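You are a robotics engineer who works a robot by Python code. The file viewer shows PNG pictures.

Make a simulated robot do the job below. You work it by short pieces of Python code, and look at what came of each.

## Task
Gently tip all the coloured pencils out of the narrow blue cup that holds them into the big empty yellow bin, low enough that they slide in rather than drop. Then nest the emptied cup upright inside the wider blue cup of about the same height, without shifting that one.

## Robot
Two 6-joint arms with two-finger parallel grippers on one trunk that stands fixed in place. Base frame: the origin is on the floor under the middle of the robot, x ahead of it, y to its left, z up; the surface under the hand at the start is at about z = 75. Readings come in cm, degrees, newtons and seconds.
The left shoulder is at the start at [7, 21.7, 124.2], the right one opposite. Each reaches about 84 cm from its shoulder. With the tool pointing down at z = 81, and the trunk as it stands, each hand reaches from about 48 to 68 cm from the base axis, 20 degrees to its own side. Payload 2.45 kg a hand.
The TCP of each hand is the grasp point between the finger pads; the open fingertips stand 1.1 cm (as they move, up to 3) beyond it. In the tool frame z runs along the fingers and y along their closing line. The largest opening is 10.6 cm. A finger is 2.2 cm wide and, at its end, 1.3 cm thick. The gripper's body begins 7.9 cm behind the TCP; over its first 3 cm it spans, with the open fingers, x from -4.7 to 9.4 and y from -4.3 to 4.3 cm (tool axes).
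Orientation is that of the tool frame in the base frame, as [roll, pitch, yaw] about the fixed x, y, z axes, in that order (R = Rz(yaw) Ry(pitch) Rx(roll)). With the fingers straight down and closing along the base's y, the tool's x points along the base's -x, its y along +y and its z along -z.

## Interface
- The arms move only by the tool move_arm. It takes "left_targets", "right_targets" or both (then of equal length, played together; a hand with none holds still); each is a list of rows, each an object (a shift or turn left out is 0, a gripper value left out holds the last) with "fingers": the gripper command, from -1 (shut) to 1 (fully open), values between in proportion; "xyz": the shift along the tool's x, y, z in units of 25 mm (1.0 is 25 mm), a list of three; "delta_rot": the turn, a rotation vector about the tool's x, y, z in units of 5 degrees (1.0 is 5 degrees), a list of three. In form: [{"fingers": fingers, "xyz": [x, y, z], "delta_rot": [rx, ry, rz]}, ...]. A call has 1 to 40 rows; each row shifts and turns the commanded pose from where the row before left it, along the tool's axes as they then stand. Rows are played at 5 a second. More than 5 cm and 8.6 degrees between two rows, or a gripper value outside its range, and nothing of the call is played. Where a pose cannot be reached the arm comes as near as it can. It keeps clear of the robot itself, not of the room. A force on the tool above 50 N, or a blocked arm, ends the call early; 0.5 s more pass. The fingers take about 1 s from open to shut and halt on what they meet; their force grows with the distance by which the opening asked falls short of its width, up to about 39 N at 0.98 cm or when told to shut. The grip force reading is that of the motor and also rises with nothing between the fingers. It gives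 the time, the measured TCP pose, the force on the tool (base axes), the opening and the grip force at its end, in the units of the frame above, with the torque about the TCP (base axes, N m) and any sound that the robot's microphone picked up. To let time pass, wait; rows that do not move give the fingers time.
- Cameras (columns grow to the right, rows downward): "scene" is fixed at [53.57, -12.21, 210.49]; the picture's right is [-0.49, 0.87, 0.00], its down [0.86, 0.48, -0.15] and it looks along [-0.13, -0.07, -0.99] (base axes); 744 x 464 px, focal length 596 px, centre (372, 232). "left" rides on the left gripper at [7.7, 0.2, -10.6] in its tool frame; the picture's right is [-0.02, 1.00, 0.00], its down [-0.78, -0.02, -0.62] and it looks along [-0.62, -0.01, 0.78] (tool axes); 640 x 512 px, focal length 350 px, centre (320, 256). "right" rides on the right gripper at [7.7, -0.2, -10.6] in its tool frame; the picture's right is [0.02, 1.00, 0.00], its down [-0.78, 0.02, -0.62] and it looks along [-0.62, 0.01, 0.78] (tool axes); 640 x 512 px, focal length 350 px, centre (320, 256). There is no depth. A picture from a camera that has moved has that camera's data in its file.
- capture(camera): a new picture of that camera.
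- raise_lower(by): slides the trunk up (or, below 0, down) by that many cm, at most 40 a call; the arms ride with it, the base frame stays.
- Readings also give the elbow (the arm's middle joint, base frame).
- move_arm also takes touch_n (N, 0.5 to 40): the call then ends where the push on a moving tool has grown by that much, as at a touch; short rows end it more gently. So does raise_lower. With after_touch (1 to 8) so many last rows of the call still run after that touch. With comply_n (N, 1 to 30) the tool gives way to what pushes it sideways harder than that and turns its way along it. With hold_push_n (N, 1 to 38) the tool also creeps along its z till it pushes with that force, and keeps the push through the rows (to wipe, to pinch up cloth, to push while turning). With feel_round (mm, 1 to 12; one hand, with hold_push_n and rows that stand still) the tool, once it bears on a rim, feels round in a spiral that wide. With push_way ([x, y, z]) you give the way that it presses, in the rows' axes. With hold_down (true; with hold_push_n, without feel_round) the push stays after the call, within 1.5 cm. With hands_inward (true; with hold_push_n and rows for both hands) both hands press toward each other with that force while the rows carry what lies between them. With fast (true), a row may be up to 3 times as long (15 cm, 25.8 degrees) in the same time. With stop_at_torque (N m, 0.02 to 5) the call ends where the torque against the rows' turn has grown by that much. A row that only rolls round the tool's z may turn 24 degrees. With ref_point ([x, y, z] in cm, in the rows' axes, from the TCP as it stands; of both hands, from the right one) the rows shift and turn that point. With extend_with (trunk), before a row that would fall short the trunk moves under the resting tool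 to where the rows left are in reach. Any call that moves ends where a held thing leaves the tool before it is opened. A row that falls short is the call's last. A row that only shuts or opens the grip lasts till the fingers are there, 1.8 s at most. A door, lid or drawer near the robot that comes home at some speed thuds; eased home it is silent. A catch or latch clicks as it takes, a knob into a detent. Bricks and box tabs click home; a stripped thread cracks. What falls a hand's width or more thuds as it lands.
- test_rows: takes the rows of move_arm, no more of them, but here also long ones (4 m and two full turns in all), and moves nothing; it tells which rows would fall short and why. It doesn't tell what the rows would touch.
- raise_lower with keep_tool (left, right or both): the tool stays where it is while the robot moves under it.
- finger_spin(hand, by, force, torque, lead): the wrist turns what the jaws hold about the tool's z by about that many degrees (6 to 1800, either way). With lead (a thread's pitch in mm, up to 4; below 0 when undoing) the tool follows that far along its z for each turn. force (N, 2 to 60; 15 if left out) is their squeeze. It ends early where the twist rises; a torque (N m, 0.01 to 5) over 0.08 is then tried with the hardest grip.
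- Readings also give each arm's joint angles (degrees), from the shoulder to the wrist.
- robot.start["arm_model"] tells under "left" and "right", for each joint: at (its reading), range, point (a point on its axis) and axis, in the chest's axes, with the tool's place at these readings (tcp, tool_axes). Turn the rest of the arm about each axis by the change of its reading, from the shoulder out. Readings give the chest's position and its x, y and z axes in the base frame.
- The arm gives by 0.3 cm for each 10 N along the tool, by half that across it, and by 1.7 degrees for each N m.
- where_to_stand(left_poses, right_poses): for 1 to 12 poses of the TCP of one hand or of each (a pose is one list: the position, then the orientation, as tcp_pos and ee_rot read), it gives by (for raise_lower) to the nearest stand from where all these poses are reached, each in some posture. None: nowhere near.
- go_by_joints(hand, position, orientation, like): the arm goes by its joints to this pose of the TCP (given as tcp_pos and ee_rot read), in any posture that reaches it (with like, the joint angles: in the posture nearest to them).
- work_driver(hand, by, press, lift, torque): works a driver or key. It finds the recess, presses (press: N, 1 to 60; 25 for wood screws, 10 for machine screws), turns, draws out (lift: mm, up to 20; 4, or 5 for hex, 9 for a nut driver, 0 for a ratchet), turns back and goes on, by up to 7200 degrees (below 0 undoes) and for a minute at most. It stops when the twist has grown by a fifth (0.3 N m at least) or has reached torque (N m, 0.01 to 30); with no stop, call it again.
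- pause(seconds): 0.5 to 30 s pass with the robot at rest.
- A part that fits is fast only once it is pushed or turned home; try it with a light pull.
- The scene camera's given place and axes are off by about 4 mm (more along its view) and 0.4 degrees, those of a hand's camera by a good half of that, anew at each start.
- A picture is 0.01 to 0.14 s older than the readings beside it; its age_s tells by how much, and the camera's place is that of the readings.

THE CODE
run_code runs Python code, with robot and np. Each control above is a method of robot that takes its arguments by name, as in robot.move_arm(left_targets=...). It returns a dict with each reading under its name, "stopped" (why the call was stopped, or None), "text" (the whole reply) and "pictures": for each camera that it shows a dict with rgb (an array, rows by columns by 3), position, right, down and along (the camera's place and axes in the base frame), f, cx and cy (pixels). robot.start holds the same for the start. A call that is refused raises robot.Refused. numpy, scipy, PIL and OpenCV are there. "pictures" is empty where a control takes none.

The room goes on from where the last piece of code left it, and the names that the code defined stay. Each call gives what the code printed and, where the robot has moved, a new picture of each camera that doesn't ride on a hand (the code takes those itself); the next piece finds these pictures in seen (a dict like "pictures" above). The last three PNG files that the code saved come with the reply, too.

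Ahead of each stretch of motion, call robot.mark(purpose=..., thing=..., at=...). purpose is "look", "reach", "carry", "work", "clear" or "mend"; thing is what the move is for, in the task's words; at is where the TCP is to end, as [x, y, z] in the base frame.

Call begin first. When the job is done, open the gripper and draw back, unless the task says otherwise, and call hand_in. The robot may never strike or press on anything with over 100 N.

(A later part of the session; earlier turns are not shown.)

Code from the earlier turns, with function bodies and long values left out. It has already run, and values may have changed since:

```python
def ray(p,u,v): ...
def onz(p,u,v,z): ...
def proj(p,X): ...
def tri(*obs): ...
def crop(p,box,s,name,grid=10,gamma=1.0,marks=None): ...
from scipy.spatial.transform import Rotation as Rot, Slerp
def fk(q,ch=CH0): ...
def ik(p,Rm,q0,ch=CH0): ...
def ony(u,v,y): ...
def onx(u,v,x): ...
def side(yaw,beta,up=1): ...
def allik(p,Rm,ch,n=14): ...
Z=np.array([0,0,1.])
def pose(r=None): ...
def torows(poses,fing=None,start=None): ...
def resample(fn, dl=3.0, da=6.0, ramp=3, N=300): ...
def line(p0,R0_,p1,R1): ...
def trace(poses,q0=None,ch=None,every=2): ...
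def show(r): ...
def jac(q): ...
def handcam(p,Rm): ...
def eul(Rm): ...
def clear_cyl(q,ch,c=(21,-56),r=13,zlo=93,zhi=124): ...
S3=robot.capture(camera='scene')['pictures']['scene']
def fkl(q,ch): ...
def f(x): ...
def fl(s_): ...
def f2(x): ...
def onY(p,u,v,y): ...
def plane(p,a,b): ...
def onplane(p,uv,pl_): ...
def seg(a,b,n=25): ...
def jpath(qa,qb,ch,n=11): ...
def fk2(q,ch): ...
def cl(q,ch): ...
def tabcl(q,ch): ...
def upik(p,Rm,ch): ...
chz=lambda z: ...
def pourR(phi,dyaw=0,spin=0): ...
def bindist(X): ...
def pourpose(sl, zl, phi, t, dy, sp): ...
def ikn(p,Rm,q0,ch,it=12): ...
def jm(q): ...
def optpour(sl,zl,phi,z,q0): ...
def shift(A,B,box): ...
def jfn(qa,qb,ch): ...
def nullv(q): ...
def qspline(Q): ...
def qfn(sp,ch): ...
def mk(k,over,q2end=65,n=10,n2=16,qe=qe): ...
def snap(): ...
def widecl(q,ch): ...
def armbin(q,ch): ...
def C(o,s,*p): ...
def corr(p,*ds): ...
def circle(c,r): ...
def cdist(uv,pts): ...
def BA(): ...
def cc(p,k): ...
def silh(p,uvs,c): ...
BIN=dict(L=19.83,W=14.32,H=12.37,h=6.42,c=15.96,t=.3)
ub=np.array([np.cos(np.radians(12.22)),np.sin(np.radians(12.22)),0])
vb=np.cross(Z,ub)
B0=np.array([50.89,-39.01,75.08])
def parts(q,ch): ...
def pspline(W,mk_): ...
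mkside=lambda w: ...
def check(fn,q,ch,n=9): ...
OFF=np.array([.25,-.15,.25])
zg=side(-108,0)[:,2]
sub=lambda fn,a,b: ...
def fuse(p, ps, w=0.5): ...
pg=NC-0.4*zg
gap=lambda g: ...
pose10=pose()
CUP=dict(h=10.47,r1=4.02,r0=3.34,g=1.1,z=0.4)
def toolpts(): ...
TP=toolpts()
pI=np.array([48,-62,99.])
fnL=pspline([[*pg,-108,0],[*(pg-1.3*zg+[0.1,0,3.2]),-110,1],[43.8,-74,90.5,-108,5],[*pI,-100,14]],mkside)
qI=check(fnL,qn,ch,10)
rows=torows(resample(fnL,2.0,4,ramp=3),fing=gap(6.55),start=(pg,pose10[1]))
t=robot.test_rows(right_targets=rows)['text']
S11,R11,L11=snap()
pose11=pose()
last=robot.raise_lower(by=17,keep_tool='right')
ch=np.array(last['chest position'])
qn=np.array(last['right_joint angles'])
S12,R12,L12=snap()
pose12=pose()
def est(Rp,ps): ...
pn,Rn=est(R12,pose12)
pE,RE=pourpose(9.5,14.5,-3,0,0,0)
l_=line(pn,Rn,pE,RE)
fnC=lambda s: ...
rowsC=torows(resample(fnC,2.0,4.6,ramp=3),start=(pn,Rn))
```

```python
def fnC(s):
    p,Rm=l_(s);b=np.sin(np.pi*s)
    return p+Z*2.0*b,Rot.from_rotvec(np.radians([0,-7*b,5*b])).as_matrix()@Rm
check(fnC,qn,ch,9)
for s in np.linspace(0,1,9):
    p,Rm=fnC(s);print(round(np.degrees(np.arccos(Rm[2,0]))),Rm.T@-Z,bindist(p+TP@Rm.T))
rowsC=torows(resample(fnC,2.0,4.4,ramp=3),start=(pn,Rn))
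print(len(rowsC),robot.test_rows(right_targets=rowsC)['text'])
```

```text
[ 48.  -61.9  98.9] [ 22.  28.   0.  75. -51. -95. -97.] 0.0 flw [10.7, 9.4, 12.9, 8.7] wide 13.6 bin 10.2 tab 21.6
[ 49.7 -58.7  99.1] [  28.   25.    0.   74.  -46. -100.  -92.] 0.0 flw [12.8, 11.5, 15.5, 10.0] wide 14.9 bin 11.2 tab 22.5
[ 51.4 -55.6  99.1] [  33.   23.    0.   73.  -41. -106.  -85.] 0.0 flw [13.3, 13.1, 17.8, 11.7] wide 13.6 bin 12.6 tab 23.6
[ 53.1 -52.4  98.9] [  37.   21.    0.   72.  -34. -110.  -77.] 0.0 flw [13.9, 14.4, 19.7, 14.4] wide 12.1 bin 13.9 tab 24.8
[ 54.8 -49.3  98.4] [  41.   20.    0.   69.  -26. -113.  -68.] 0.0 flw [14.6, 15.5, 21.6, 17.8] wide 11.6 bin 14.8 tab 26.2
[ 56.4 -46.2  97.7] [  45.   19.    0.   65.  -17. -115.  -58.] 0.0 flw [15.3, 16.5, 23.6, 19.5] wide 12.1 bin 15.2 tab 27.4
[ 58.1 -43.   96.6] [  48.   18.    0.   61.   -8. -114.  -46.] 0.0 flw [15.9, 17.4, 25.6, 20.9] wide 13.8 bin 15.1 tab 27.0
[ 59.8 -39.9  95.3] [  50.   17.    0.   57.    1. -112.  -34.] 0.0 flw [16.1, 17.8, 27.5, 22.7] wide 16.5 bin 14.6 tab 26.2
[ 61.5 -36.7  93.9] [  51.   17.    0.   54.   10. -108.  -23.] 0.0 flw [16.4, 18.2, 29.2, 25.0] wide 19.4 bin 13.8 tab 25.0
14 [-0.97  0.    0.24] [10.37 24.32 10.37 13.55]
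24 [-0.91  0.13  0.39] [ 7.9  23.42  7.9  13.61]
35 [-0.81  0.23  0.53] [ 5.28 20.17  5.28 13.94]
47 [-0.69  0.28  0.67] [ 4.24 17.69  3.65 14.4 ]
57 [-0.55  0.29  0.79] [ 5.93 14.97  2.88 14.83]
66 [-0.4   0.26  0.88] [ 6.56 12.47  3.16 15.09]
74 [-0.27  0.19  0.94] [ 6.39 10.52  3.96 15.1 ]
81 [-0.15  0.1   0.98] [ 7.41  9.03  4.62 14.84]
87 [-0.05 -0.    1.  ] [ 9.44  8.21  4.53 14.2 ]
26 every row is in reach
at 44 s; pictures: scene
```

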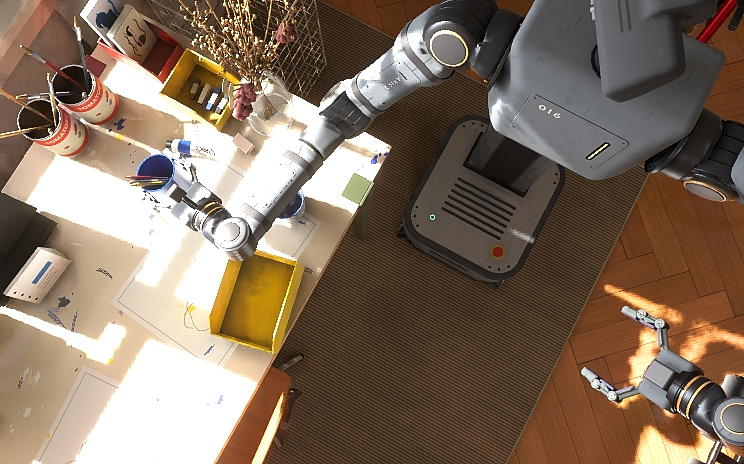

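```python
pE,RE=pourpose(9.5,13.5,-2,0,0,0);l_=line(pn,Rn,pE,RE)
def fnC(s):
    p,Rm=l_(s);b=np.sin(np.pi*s)
    return p+Z*3.4*b*(1-s),Rot.from_rotvec(np.radians([0,-10*b,8*b])).as_matrix()@Rm
check(fnC,qn,ch,9)
m=min(bindist(fnC(s)[0]+TP@fnC(s)[1].T).min() for s in np.linspace(0,1,30));print(m,[round(np.degrees(np.arccos(fnC(s)[1][2,0]))) for s in np.linspace(0,1,9)])
rowsC=torows(resample(fnC,2.0,4.4,ramp=3),start=(pn,Rn))
t=robot.test_rows(right_targets=rowsC)['text'];print(len(rowsC),t)
assert 'every row' in t and m>2
robot.mark(purpose='carry',thing='narrow blue cup to the big yellow bin',at=pE.tolist())
last=robot.move_arm(right_targets=rowsC);print(last['text'])
S13,R13,L13=snap();pose13=pose()
crop(R13,(0,0,640,512),2,'r.png',grid=50)
crop(L13,(330,80,600,330),4,'a.png',grid=20)
```

```text
[ 48.  -61.9  98.9] [ 22.  28.   0.  75. -51. -95. -97.] 0.0 flw [10.7, 9.4, 12.9, 8.7] wide 13.6 bin 10.2 tab 21.6
[ 49.7 -58.7  99.3] [  26.   26.    0.   77.  -45. -100.  -92.] 0.0 flw [12.5, 11.2, 15.3, 10.0] wide 15.0 bin 11.5 tab 22.3
[ 51.4 -55.6  99.2] [  30.   24.    0.   78.  -38. -105.  -85.] 0.0 flw [13.0, 12.5, 17.2, 11.7] wide 13.7 bin 12.8 tab 23.0
[ 53.1 -52.4  98.6] [  34.   22.    0.   77.  -30. -108.  -77.] 0.0 flw [13.4, 13.5, 19.0, 14.5] wide 11.7 bin 13.8 tab 23.9
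[ 54.7 -49.3  97.6] [  37.   21.    0.   75.  -22. -111.  -68.] 0.0 flw [13.8, 14.4, 20.9, 17.3] wide 10.7 bin 14.2 tab 24.8
[ 56.4 -46.2  96.4] [  41.   20.    0.   71.  -13. -112.  -58.] 0.0 flw [14.4, 15.3, 23.0, 18.6] wide 10.9 bin 14.1 tab 25.9
[ 58.1 -43.   95. ] [  44.   19.    0.   65.   -5. -112.  -46.] 0.0 flw [15.1, 16.3, 25.1, 20.3] wide 12.6 bin 13.7 tab 25.6
[ 59.7 -39.9  93.9] [  47.   18.    0.   59.    3. -110.  -35.] 0.0 flw [15.9, 17.1, 27.3, 22.5] wide 15.7 bin 13.3 tab 24.8
[ 61.4 -36.7  93. ] [  49.   17.    0.   55.   11. -107.  -22.] 0.0 flw [16.3, 17.8, 28.9, 24.8] wide 19.0 bin 12.9 tab 24.0
2.228730882071522 [14, 25, 37, 49, 60, 69, 77, 83, 88]
26 every row is in reach
t: 50.1
left_tcp_pos: [37.43, 23.15, 113.2]
left_ee_rot: [-166.1, 42.3, 95.8]
left_wrist_force: [0.2, 0.1, -0.4]
left_moment: [-0.02, -0.02, -0.05]
left_finger_gap: 10.6
left_finger_force: 0.0
left_joint angles: [-7.4, 115.6, 0.0, 116.8, 156.7, -69.7, -80.7]
left_elbow: [11.78, 48.52, 137.64]
right_tcp_pos: [61.46, -36.79, 93.1]
right_ee_rot: [-180.0, -2.1, -167.4]
right_wrist_force: [-0.6, -0.9, -0.6]
right_moment: [-0.01, 0.04, 0.02]
right_finger_gap: 7.53
right_finger_force: 37.9
right_joint angles: [49.5, 17.0, 0.0, 54.6, 10.5, -106.9, -22.8]
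right_elbow: [30.44, -30.25, 108.96]
right joints allow a turn about the tool's z of: [190.0, -150.0]
trunk travel left (down, up): [-72.4, 21.6]
chest position: [0.5, -0.02, 125.5]
chest axes: [[1.0, 0.0, -0.0032], [0.0, 1.0, -0.0003], [0.0032, 0.0003, 1.0]]
stops so far: 1
at 50 s; pictures: scene, r.png, a.png
```

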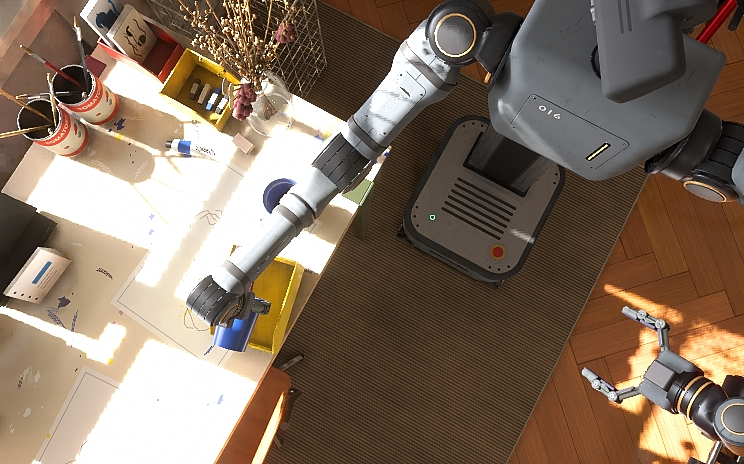

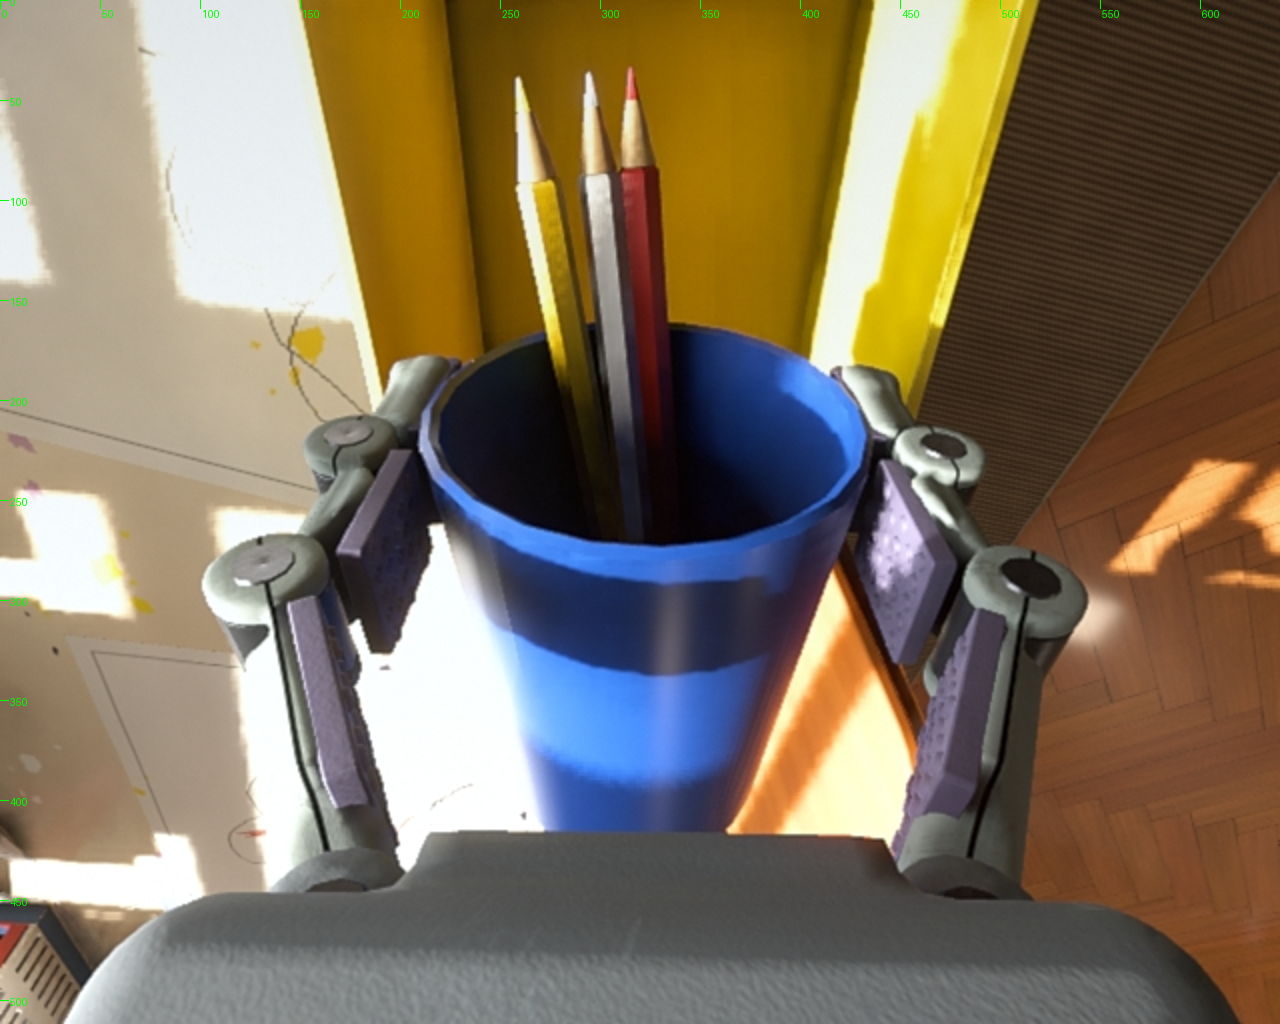

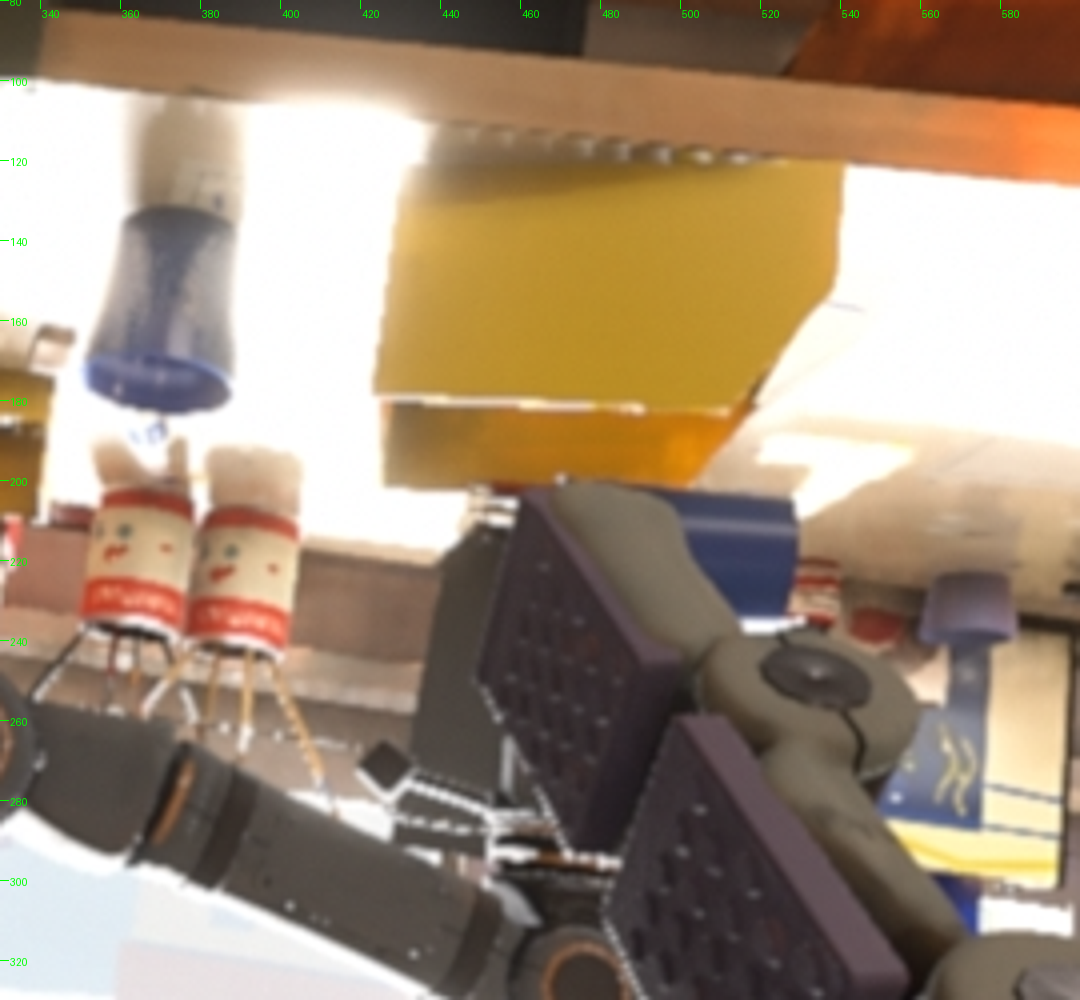

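```python
BP=lambda s,t,z:B0+s*ub+t*vb+z*Z
def binedges():
    b=BIN;E=[]
    for t in (-b['W']/2,b['W']/2):
        pts_=[BP(0,t,0),BP(0,t,b['H']),BP(b['c'],t,b['H']),BP(b['L'],t,b['h']),BP(b['L'],t,0),BP(0,t,0)]
        E+=[seg(a,c,14) for a,c in zip(pts_,pts_[1:])]
    for s,z in ((0,0),(0,b['H']),(b['L'],b['h'])): E.append(seg(BP(s,-b['W']/2,z),BP(s,b['W']/2,z),14))
    return np.vstack(E)
def overlay(Sx,Rx,Lx,ps):
    p,Rm=est(Rx,ps);W=p+np.vstack([TP[:24],TP[336:]])@Rm.T
    c=cc(fuse(Rx,ps),'R');crop(Rx,(0,0,640,430),2,'r.png',grid=50,marks=[proj(c,binedges()),proj(c,W[:48])],gamma=.8)
    c=cc(Lx,'L');crop(Lx,(400,100,570,300),6,'a.png',grid=20,marks=[proj(c,binedges()),proj(c,W)],gamma=.8)
    c=cc(Sx,'S');crop(Sx,(180,230,320,380),8,'b.png',marks=[proj(c,binedges()),proj(c,W[:48])],gamma=.8)
overlay(S13,R13,L13,pose13)
pn,Rn=est(R13,pose13);c=cc(fuse(R13,pose13),'R')
tob=lambda P_:(P_-B0)@np.column_stack([ub,vb,Z])
print('tcp',tob(pn),tob(pE))
for uv in [(259,38),(294,35),(315,33)]: print('tip',tob(onz(c,*uv,75.08+14.1)))
for uv in [(151,0),(191,202),(519,0),(459,205)]: print('wall top',tob(onz(c,*uv,75.08+12.37)))
for uv in [(223,0),(241,172),(430,0),(400,175)]: print('floor',tob(onz(c,*uv,75.08+.3)))
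```

```text
tcp [10.76 -0.1  18.04] [10.75 -0.   17.88]
tip [ 4.8  -2.54 14.1 ]
tip [ 4.68 -1.26 14.1 ]
tip [ 4.6  -0.51 14.1 ]
wall top [ 3.81 -6.85 12.37]
wall top [12.49 -6.98 12.37]
wall top [ 3.44  7.29 12.37]
wall top [12.28  7.3  12.37]
floor [ 3.87 -6.79  0.3 ]
floor [15.92 -6.9   0.3 ]
floor [3.51 6.92 0.3 ]
floor [15.83  6.92  0.3 ]
at 50 s; pictures: r.png, a.png, b.png
```

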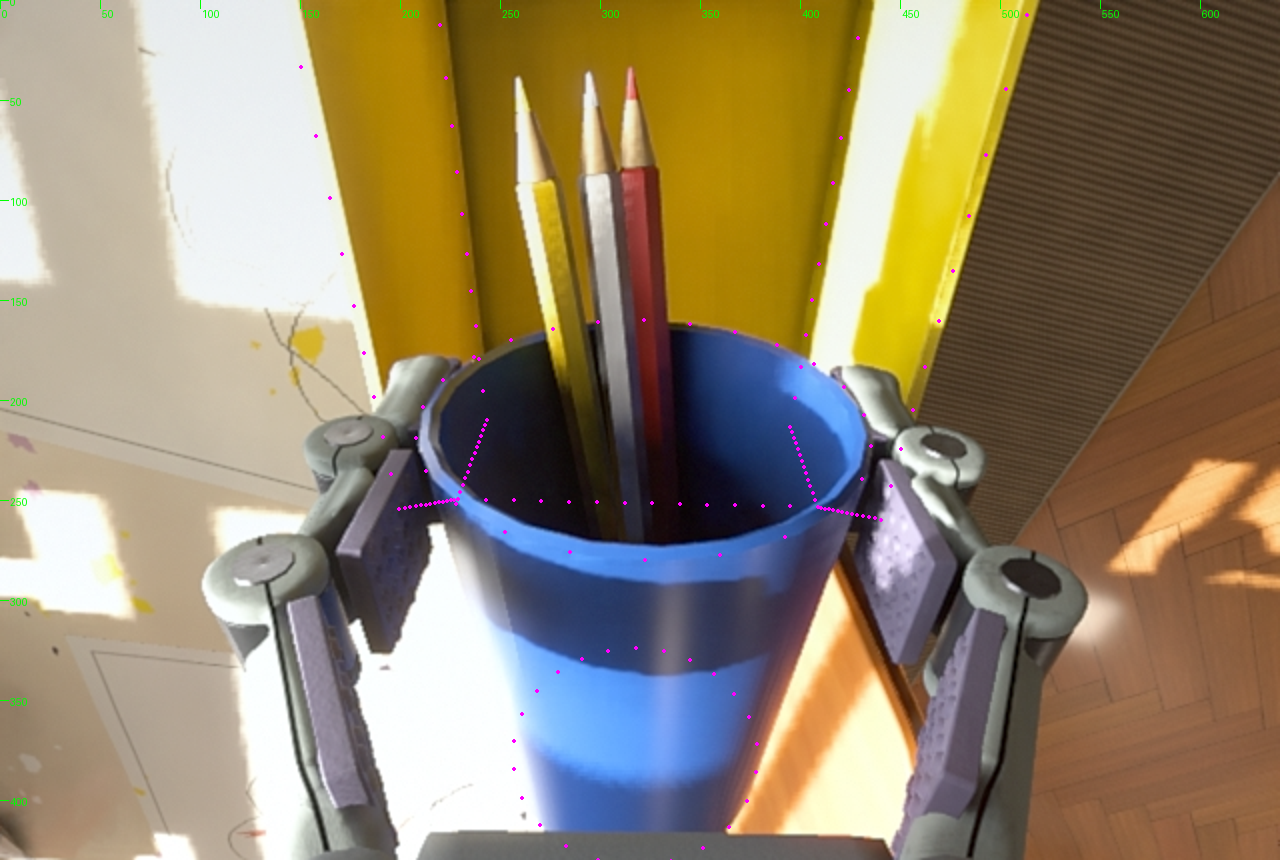

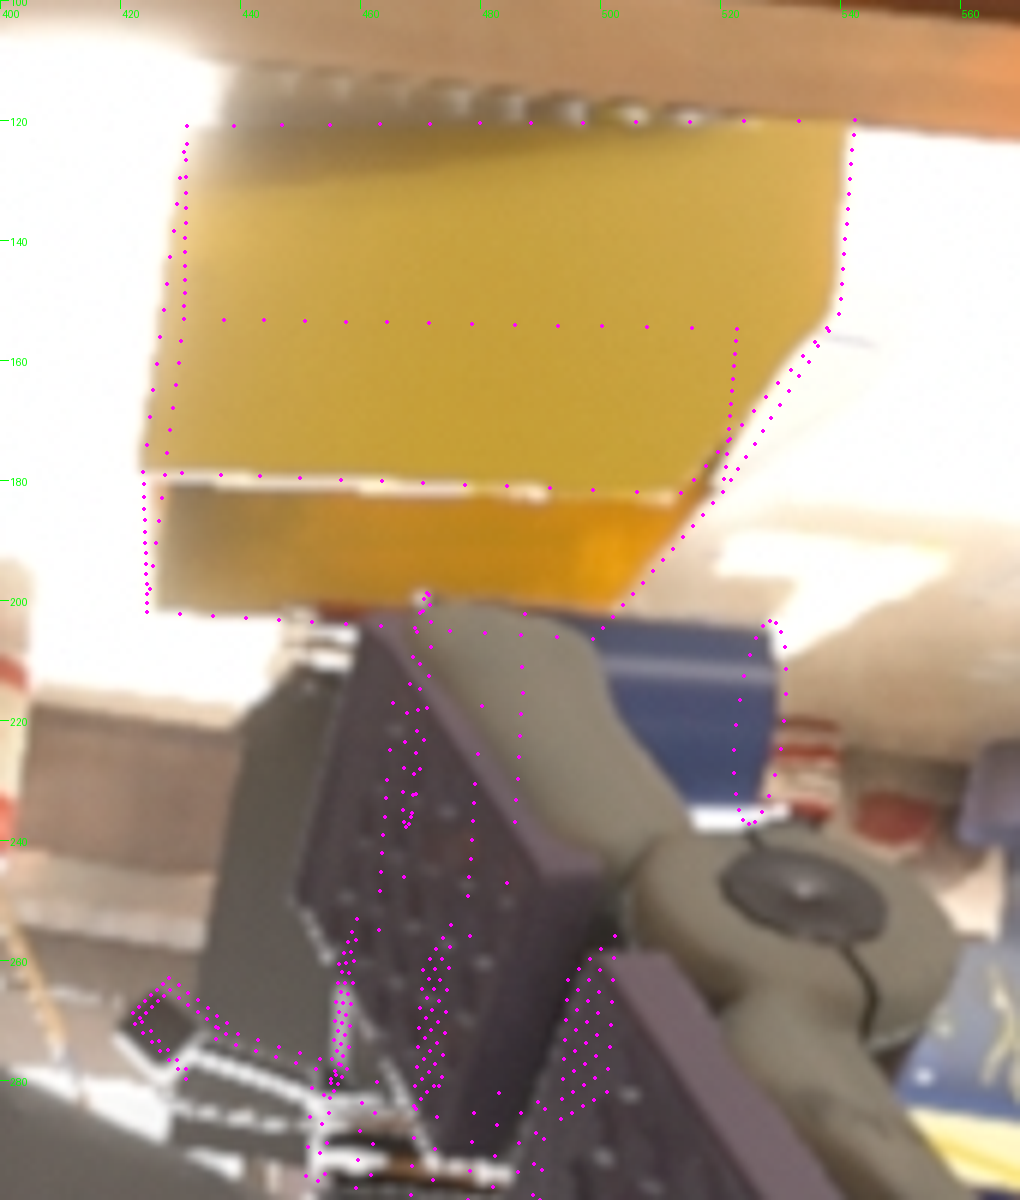

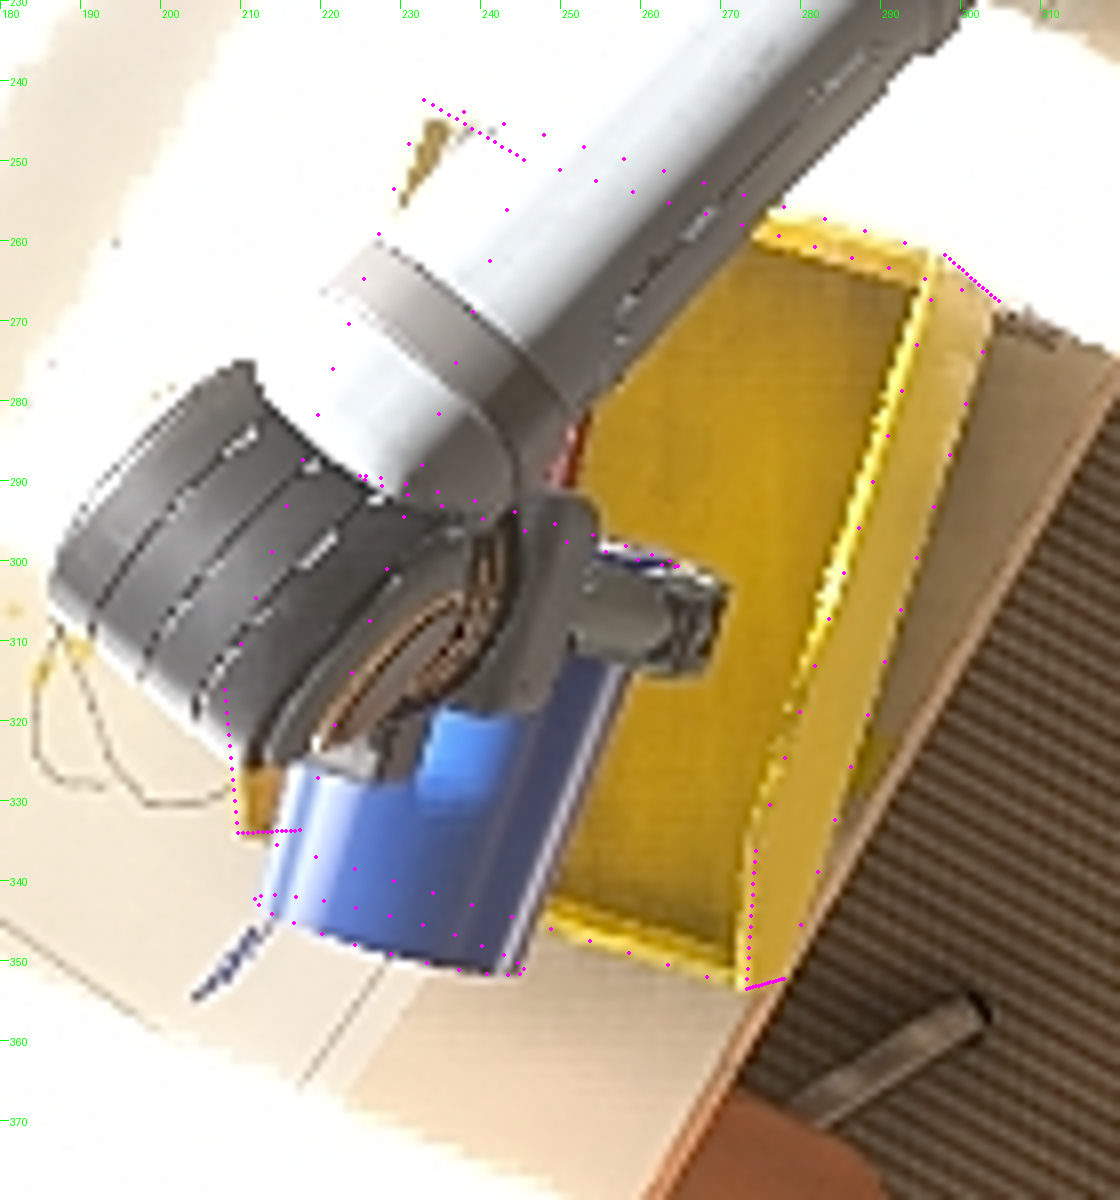

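```python
mkp=lambda w:pourpose(w[0],w[1],w[2],0.1,0,0)
fnP=pspline([[9.5,13.5,-2],[8.1,7,2],[7.8,2.7,7],[8.2,2.2,17],[9.3,2.3,25],[10.2,2.5,30]],mkp)
print([bindist(fnP(s)[0]+TP@fnP(s)[1].T).min().round(1) for s in np.linspace(0,1,20)])
ch=np.array(last['chest position']);qn=np.array(last['right_joint angles'])
check(fnP,qn,ch,6)
rows=torows(resample(fnP,1.0,1.8,ramp=2),start=(pn,Rn))
t=robot.test_rows(right_targets=rows)['text'];print(len(rows),t)
assert 'every row' in t and min(bindist(fnP(s)[0]+TP@fnP(s)[1].T).min() for s in np.linspace(0,1,40))>.85
robot.mark(purpose='work',thing='tip the coloured pencils into the big yellow bin',at=fnP(1)[0].tolist())
last=robot.move_arm(right_targets=rows,touch_n=4);print(last['text'])
S14,R14,L14=snap();pose14=pose()
overlay(S14,R14,L14,pose14)
```

```text
[np.float64(3.6), np.float64(2.8), np.float64(2.1), np.float64(1.6), np.float64(1.6), np.float64(1.5), np.float64(1.0), np.float64(1.0), np.float64(1.0), np.float64(1.0), np.float64(1.0), np.float64(1.0), np.float64(1.0), np.float64(1.0), np.float64(1.0), np.float64(1.0), np.float64(1.0), np.float64(1.0), np.float64(1.0), np.float64(1.0)]
[ 61.4 -36.6  93. ] [  49.   17.    0.   56.   11. -108.  -22.] 0.0 flw [16.3, 17.8, 29.0, 24.8] wide 19.0 bin 12.8 tab 24.0
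[ 60.3 -36.9  89.4] [  43.   18.    0.   59.   13. -103.  -22.] 0.0 flw [15.2, 16.2, 27.5, 23.2] wide 17.0 bin 9.6 tab 20.4
[ 59.6 -37.   85.7] [ 37.  19.   0.  62.  16. -97. -21.] 0.0 flw [14.6, 15.0, 25.9, 22.2] wide 13.1 bin 6.4 tab 16.7
[ 59.  -37.2  82.2] [ 31.  20.   0.  64.  20. -90. -21.] 0.0 flw [14.2, 13.9, 23.8, 21.9] wide 8.9 bin 3.7 tab 13.2
[ 58.7 -37.2  81.8] [ 21.  25.   0.  75.  29. -79. -18.] 0.0 flw [12.3, 11.4, 19.4, 21.0] wide 5.6 bin 1.3 tab 12.3
[ 59.6 -37.   82. ] [ 14.  27.   0.  80.  36. -67. -18.] 0.0 flw [10.4, 10.1, 16.8, 21.6] wide 3.7 bin 0.1 tab 11.5
27 every row is in reach
t: 57.7
left_tcp_pos: [37.38, 23.15, 113.21]
left_ee_rot: [-166.1, 42.3, 95.8]
left_wrist_force: [0.1, -0.4, -0.5]
left_moment: [0.0, -0.02, -0.01]
left_finger_gap: 10.6
left_finger_force: 0.0
left_joint angles: [-7.6, 115.8, 0.0, 116.7, 156.9, -69.7, -80.9]
left_elbow: [11.64, 48.6, 137.39]
right_tcp_pos: [59.55, -36.87, 81.99]
right_ee_rot: [179.8, 29.9, -168.0]
right_wrist_force: [0.5, -0.4, -0.9]
right_moment: [0.02, 0.03, 0.02]
right_finger_gap: 7.53
right_finger_force: 38.5
right_joint angles: [14.7, 27.0, 0.0, 79.4, 35.4, -66.6, -18.2]
right_elbow: [16.58, -35.3, 100.06]
right joints allow a turn about the tool's z of: [190.0, -150.0]
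trunk travel left (down, up): [-72.4, 21.6]
chest position: [0.27, 0.05, 125.45]
chest axes: [[1.0, 0.0, -0.0025], [0.0, 1.0, -0.0001], [0.0025, 0.0001, 1.0]]
stops so far: 1
at 58 s; pictures: scene, r.png, a.png, b.png
```

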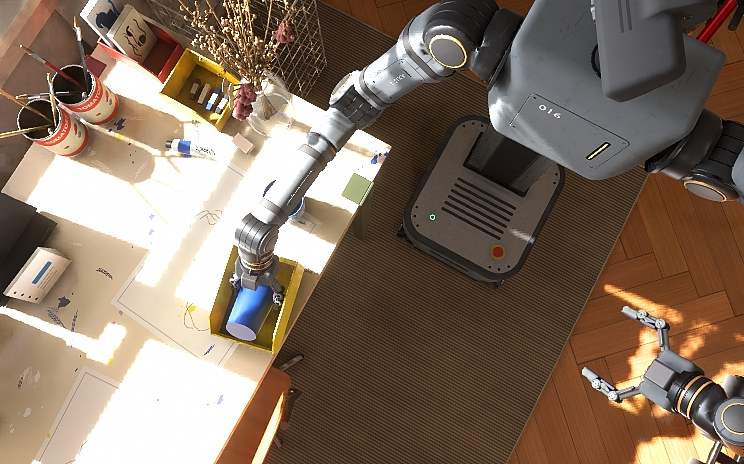

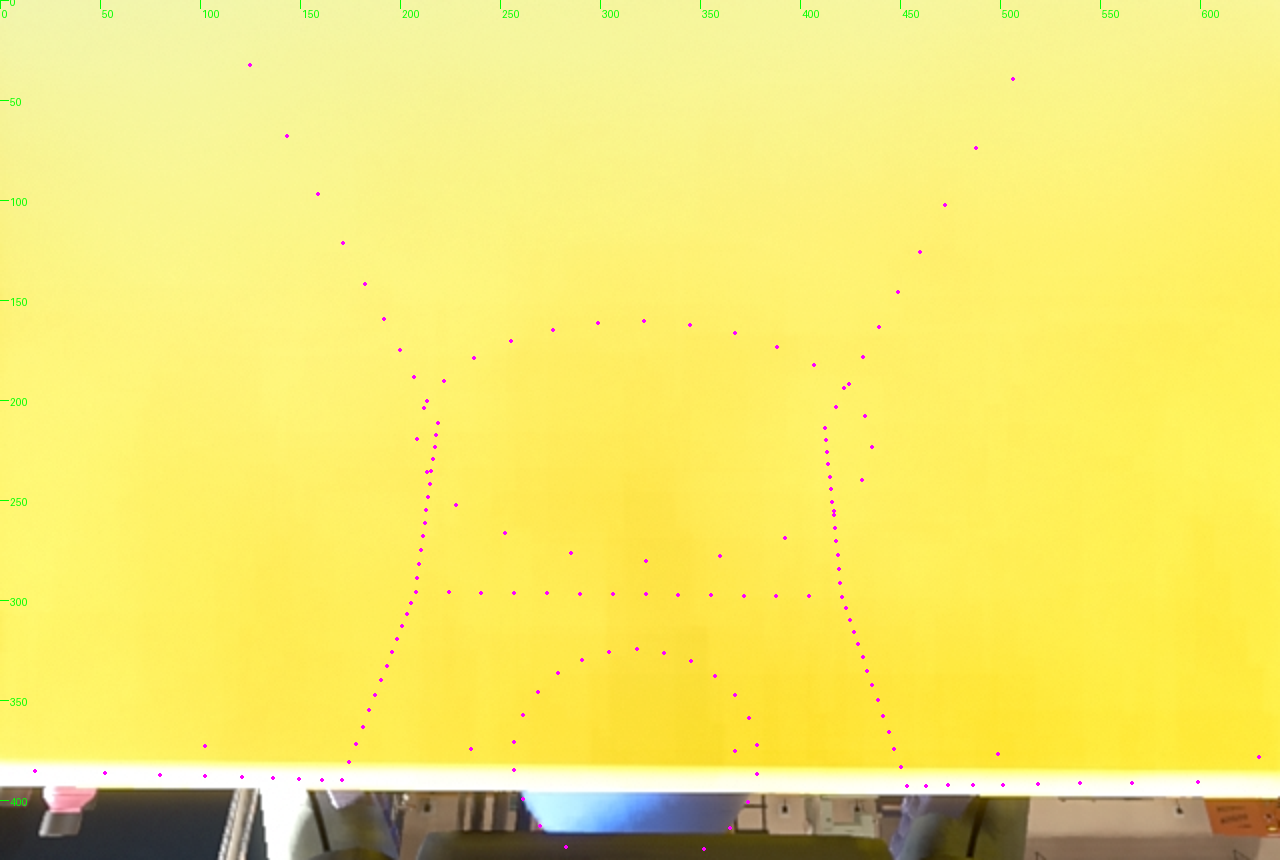

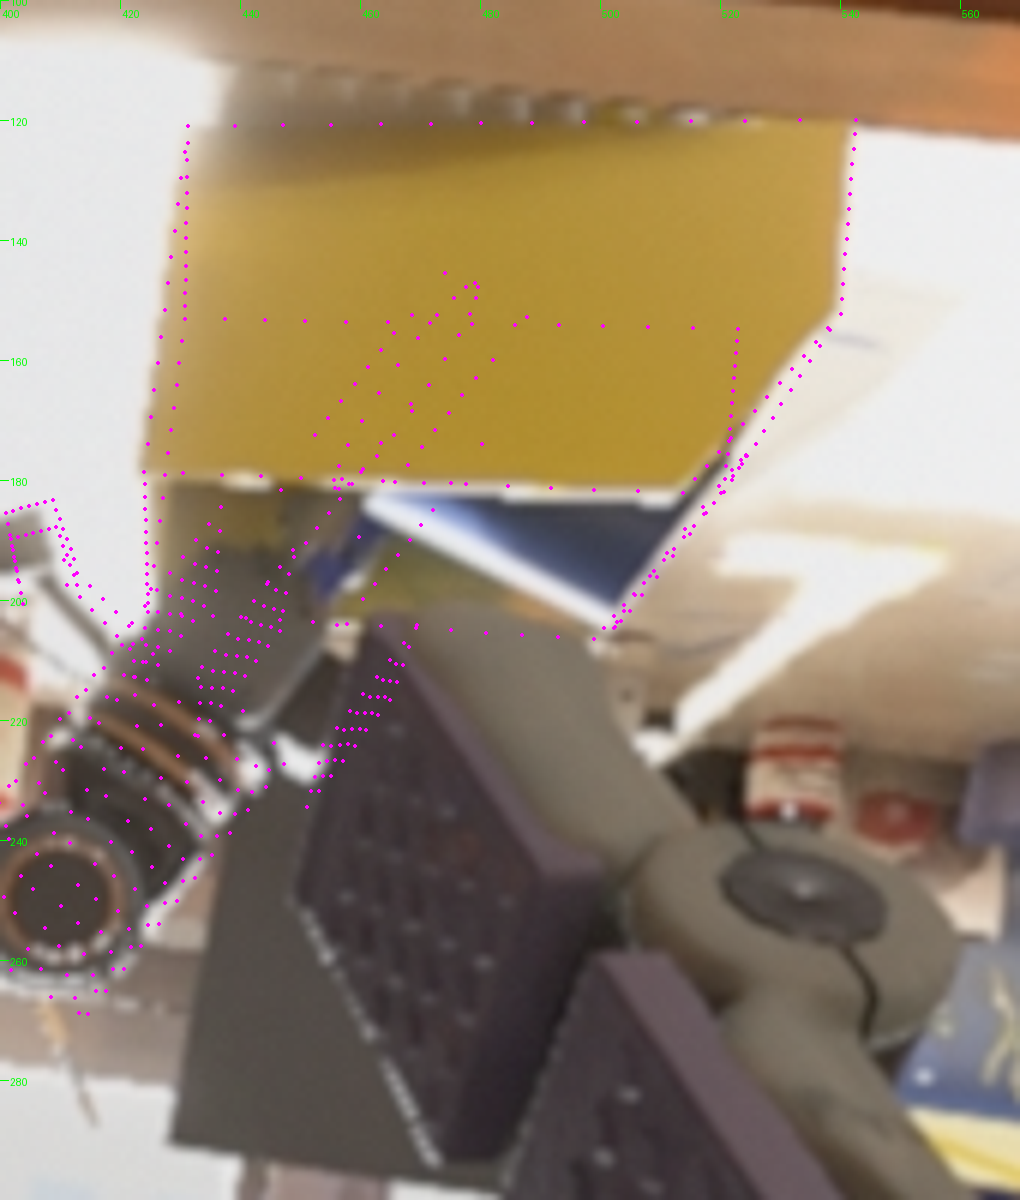

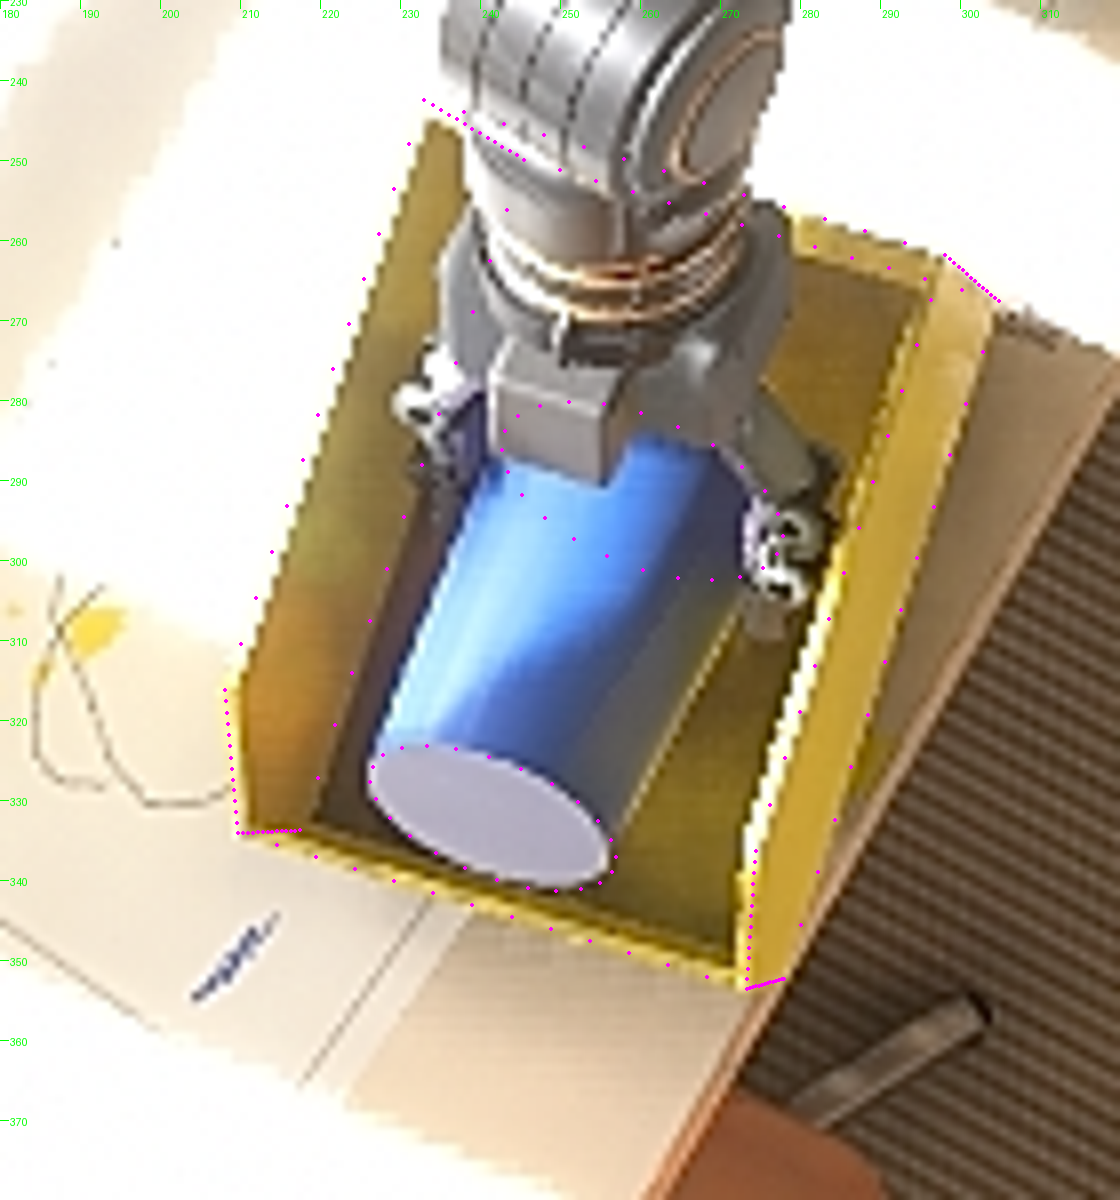

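```python
pn,Rn=est(R14,pose14);print(tob(pn),tob(fnP(1)[0]))
pn=(pn+fnP(1)[0])/2
fnQ=pspline([[10.2,2.5,30],[11.6,2.9,36],[12.8,4.3,34],[13.9,5.1,29]],mkp)
m=[bindist(fnQ(s)[0]+TP@fnQ(s)[1].T).round(1) for s in np.linspace(0,1,14)];print(np.array(m).T)
rows=torows(resample(fnQ,.5,1.2,ramp=2),start=(pn,Rn))
t=robot.test_rows(right_targets=rows)['text'];print(len(rows),t)
assert 'every row' in t and np.min(m)>.85
robot.mark(purpose='work',thing='tip the coloured pencils into the big yellow bin',at=fnQ(1)[0].tolist())
last=robot.move_arm(right_targets=rows,touch_n=4);print(last['text'])
S15,R15,L15=snap();pose15=pose()
overlay(S15,R15,L15,pose15)
```

```text
[8.87 0.29 7.01] [8.94 0.1  6.88]
[[2.  1.7 1.6 1.6 1.7 1.7 1.6 1.4 1.3 1.1 0.9 0.7 1.  1.6]
 [1.9 2.1 2.3 2.4 2.4 2.3 2.4 2.4 2.5 2.4 2.4 2.3 2.1 1.9]
 [1.  1.  1.  1.  1.  1.  1.  1.  1.  1.  1.  1.  1.  1. ]
 [2.2 2.2 2.3 2.4 2.5 2.7 3.  3.3 3.7 4.  4.2 4.4 4.6 4.8]]
16 every row is in reach
Traceback (most recent call last):
  File "code56", line 8, in <module>
    assert 'every row' in t and np.min(m)>.85
           ^^^^^^^^^^^^^^^^^^^^^^^^^^^^^^^^^^
AssertionError
at 58 s; pictures: scene
```

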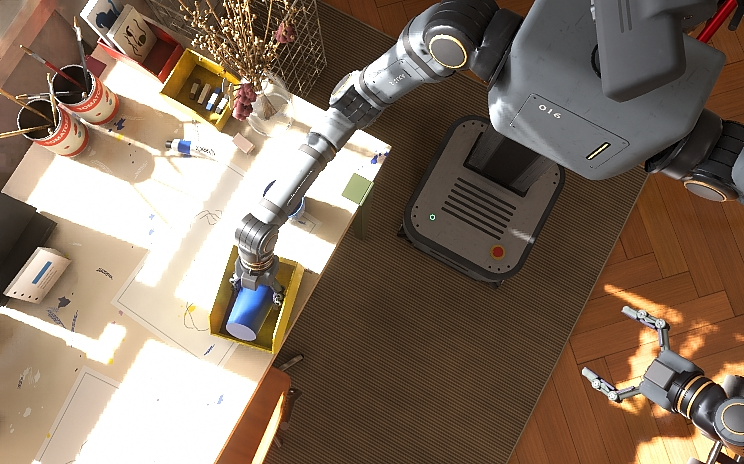

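```python
fnQ=pspline([[10.2,2.5,30],[11.4,2.9,35],[12.6,4.4,31],[13.9,5.0,27]],mkp)
m=[bindist(fnQ(s)[0]+TP@fnQ(s)[1].T).round(1) for s in np.linspace(0,1,20)];print(np.array(m).T)
rows=torows(resample(fnQ,.5,1.2,ramp=2),start=(pn,Rn))
t=robot.test_rows(right_targets=rows)['text'];print(len(rows),t)
assert 'every row' in t and np.min(m)>.85
robot.mark(purpose='work',thing='tip the coloured pencils into the big yellow bin',at=fnQ(1)[0].tolist())
last=robot.move_arm(right_targets=rows,touch_n=4);print(last['text'])
S15,R15,L15=snap();pose15=pose()
overlay(S15,R15,L15,pose15)
```

```text
[[2.  1.8 1.7 1.7 1.8 1.9 1.9 1.8 1.7 1.6 1.5 1.4 1.3 1.2 1.  1.1 1.2 1.5
  1.7 2. ]
 [1.9 2.1 2.2 2.3 2.3 2.4 2.3 2.3 2.3 2.3 2.3 2.4 2.4 2.3 2.2 2.2 2.  1.9
  1.8 1.7]
 [1.  1.  1.  1.  1.  1.  1.  1.  1.  1.  1.  1.  1.  1.  1.  1.  1.  1.
  1.  1. ]
 [2.2 2.2 2.3 2.4 2.4 2.5 2.6 2.8 3.  3.2 3.5 3.7 3.9 4.1 4.2 4.3 4.5 4.6
  4.6 4.7]]
15 every row is in reach
t: 61.2
left_tcp_pos: [37.4, 23.15, 113.21]
left_ee_rot: [-166.1, 42.3, 95.8]
left_wrist_force: [-0.4, 0.7, -0.5]
left_moment: [0.0, -0.03, -0.02]
left_finger_gap: 10.6
left_finger_force: 0.0
left_joint angles: [-7.5, 115.7, 0.0, 116.7, 156.8, -69.7, -80.8]
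left_elbow: [11.64, 48.6, 137.39]
right_tcp_pos: [63.45, -36.03, 84.47]
right_ee_rot: [-179.9, 27.4, -167.9]
right_wrist_force: [-0.6, -1.2, -2.2]
right_moment: [-0.02, 0.0, -0.01]
right_finger_gap: 7.53
right_finger_force: 37.7
right_joint angles: [25.4, 22.7, 0.0, 71.6, 29.7, -72.4, -19.9]
right_elbow: [21.77, -33.3, 101.52]
right joints allow a turn about the tool's z of: [190.0, -150.0]
trunk travel left (down, up): [-72.4, 21.6]
chest position: [0.31, 0.07, 125.45]
chest axes: [[1.0, 0.0, -0.0028], [0.0, 1.0, -0.0002], [0.0028, 0.0002, 1.0]]
stops so far: 1
at 61 s; pictures: scene, r.png, a.png, b.png
```

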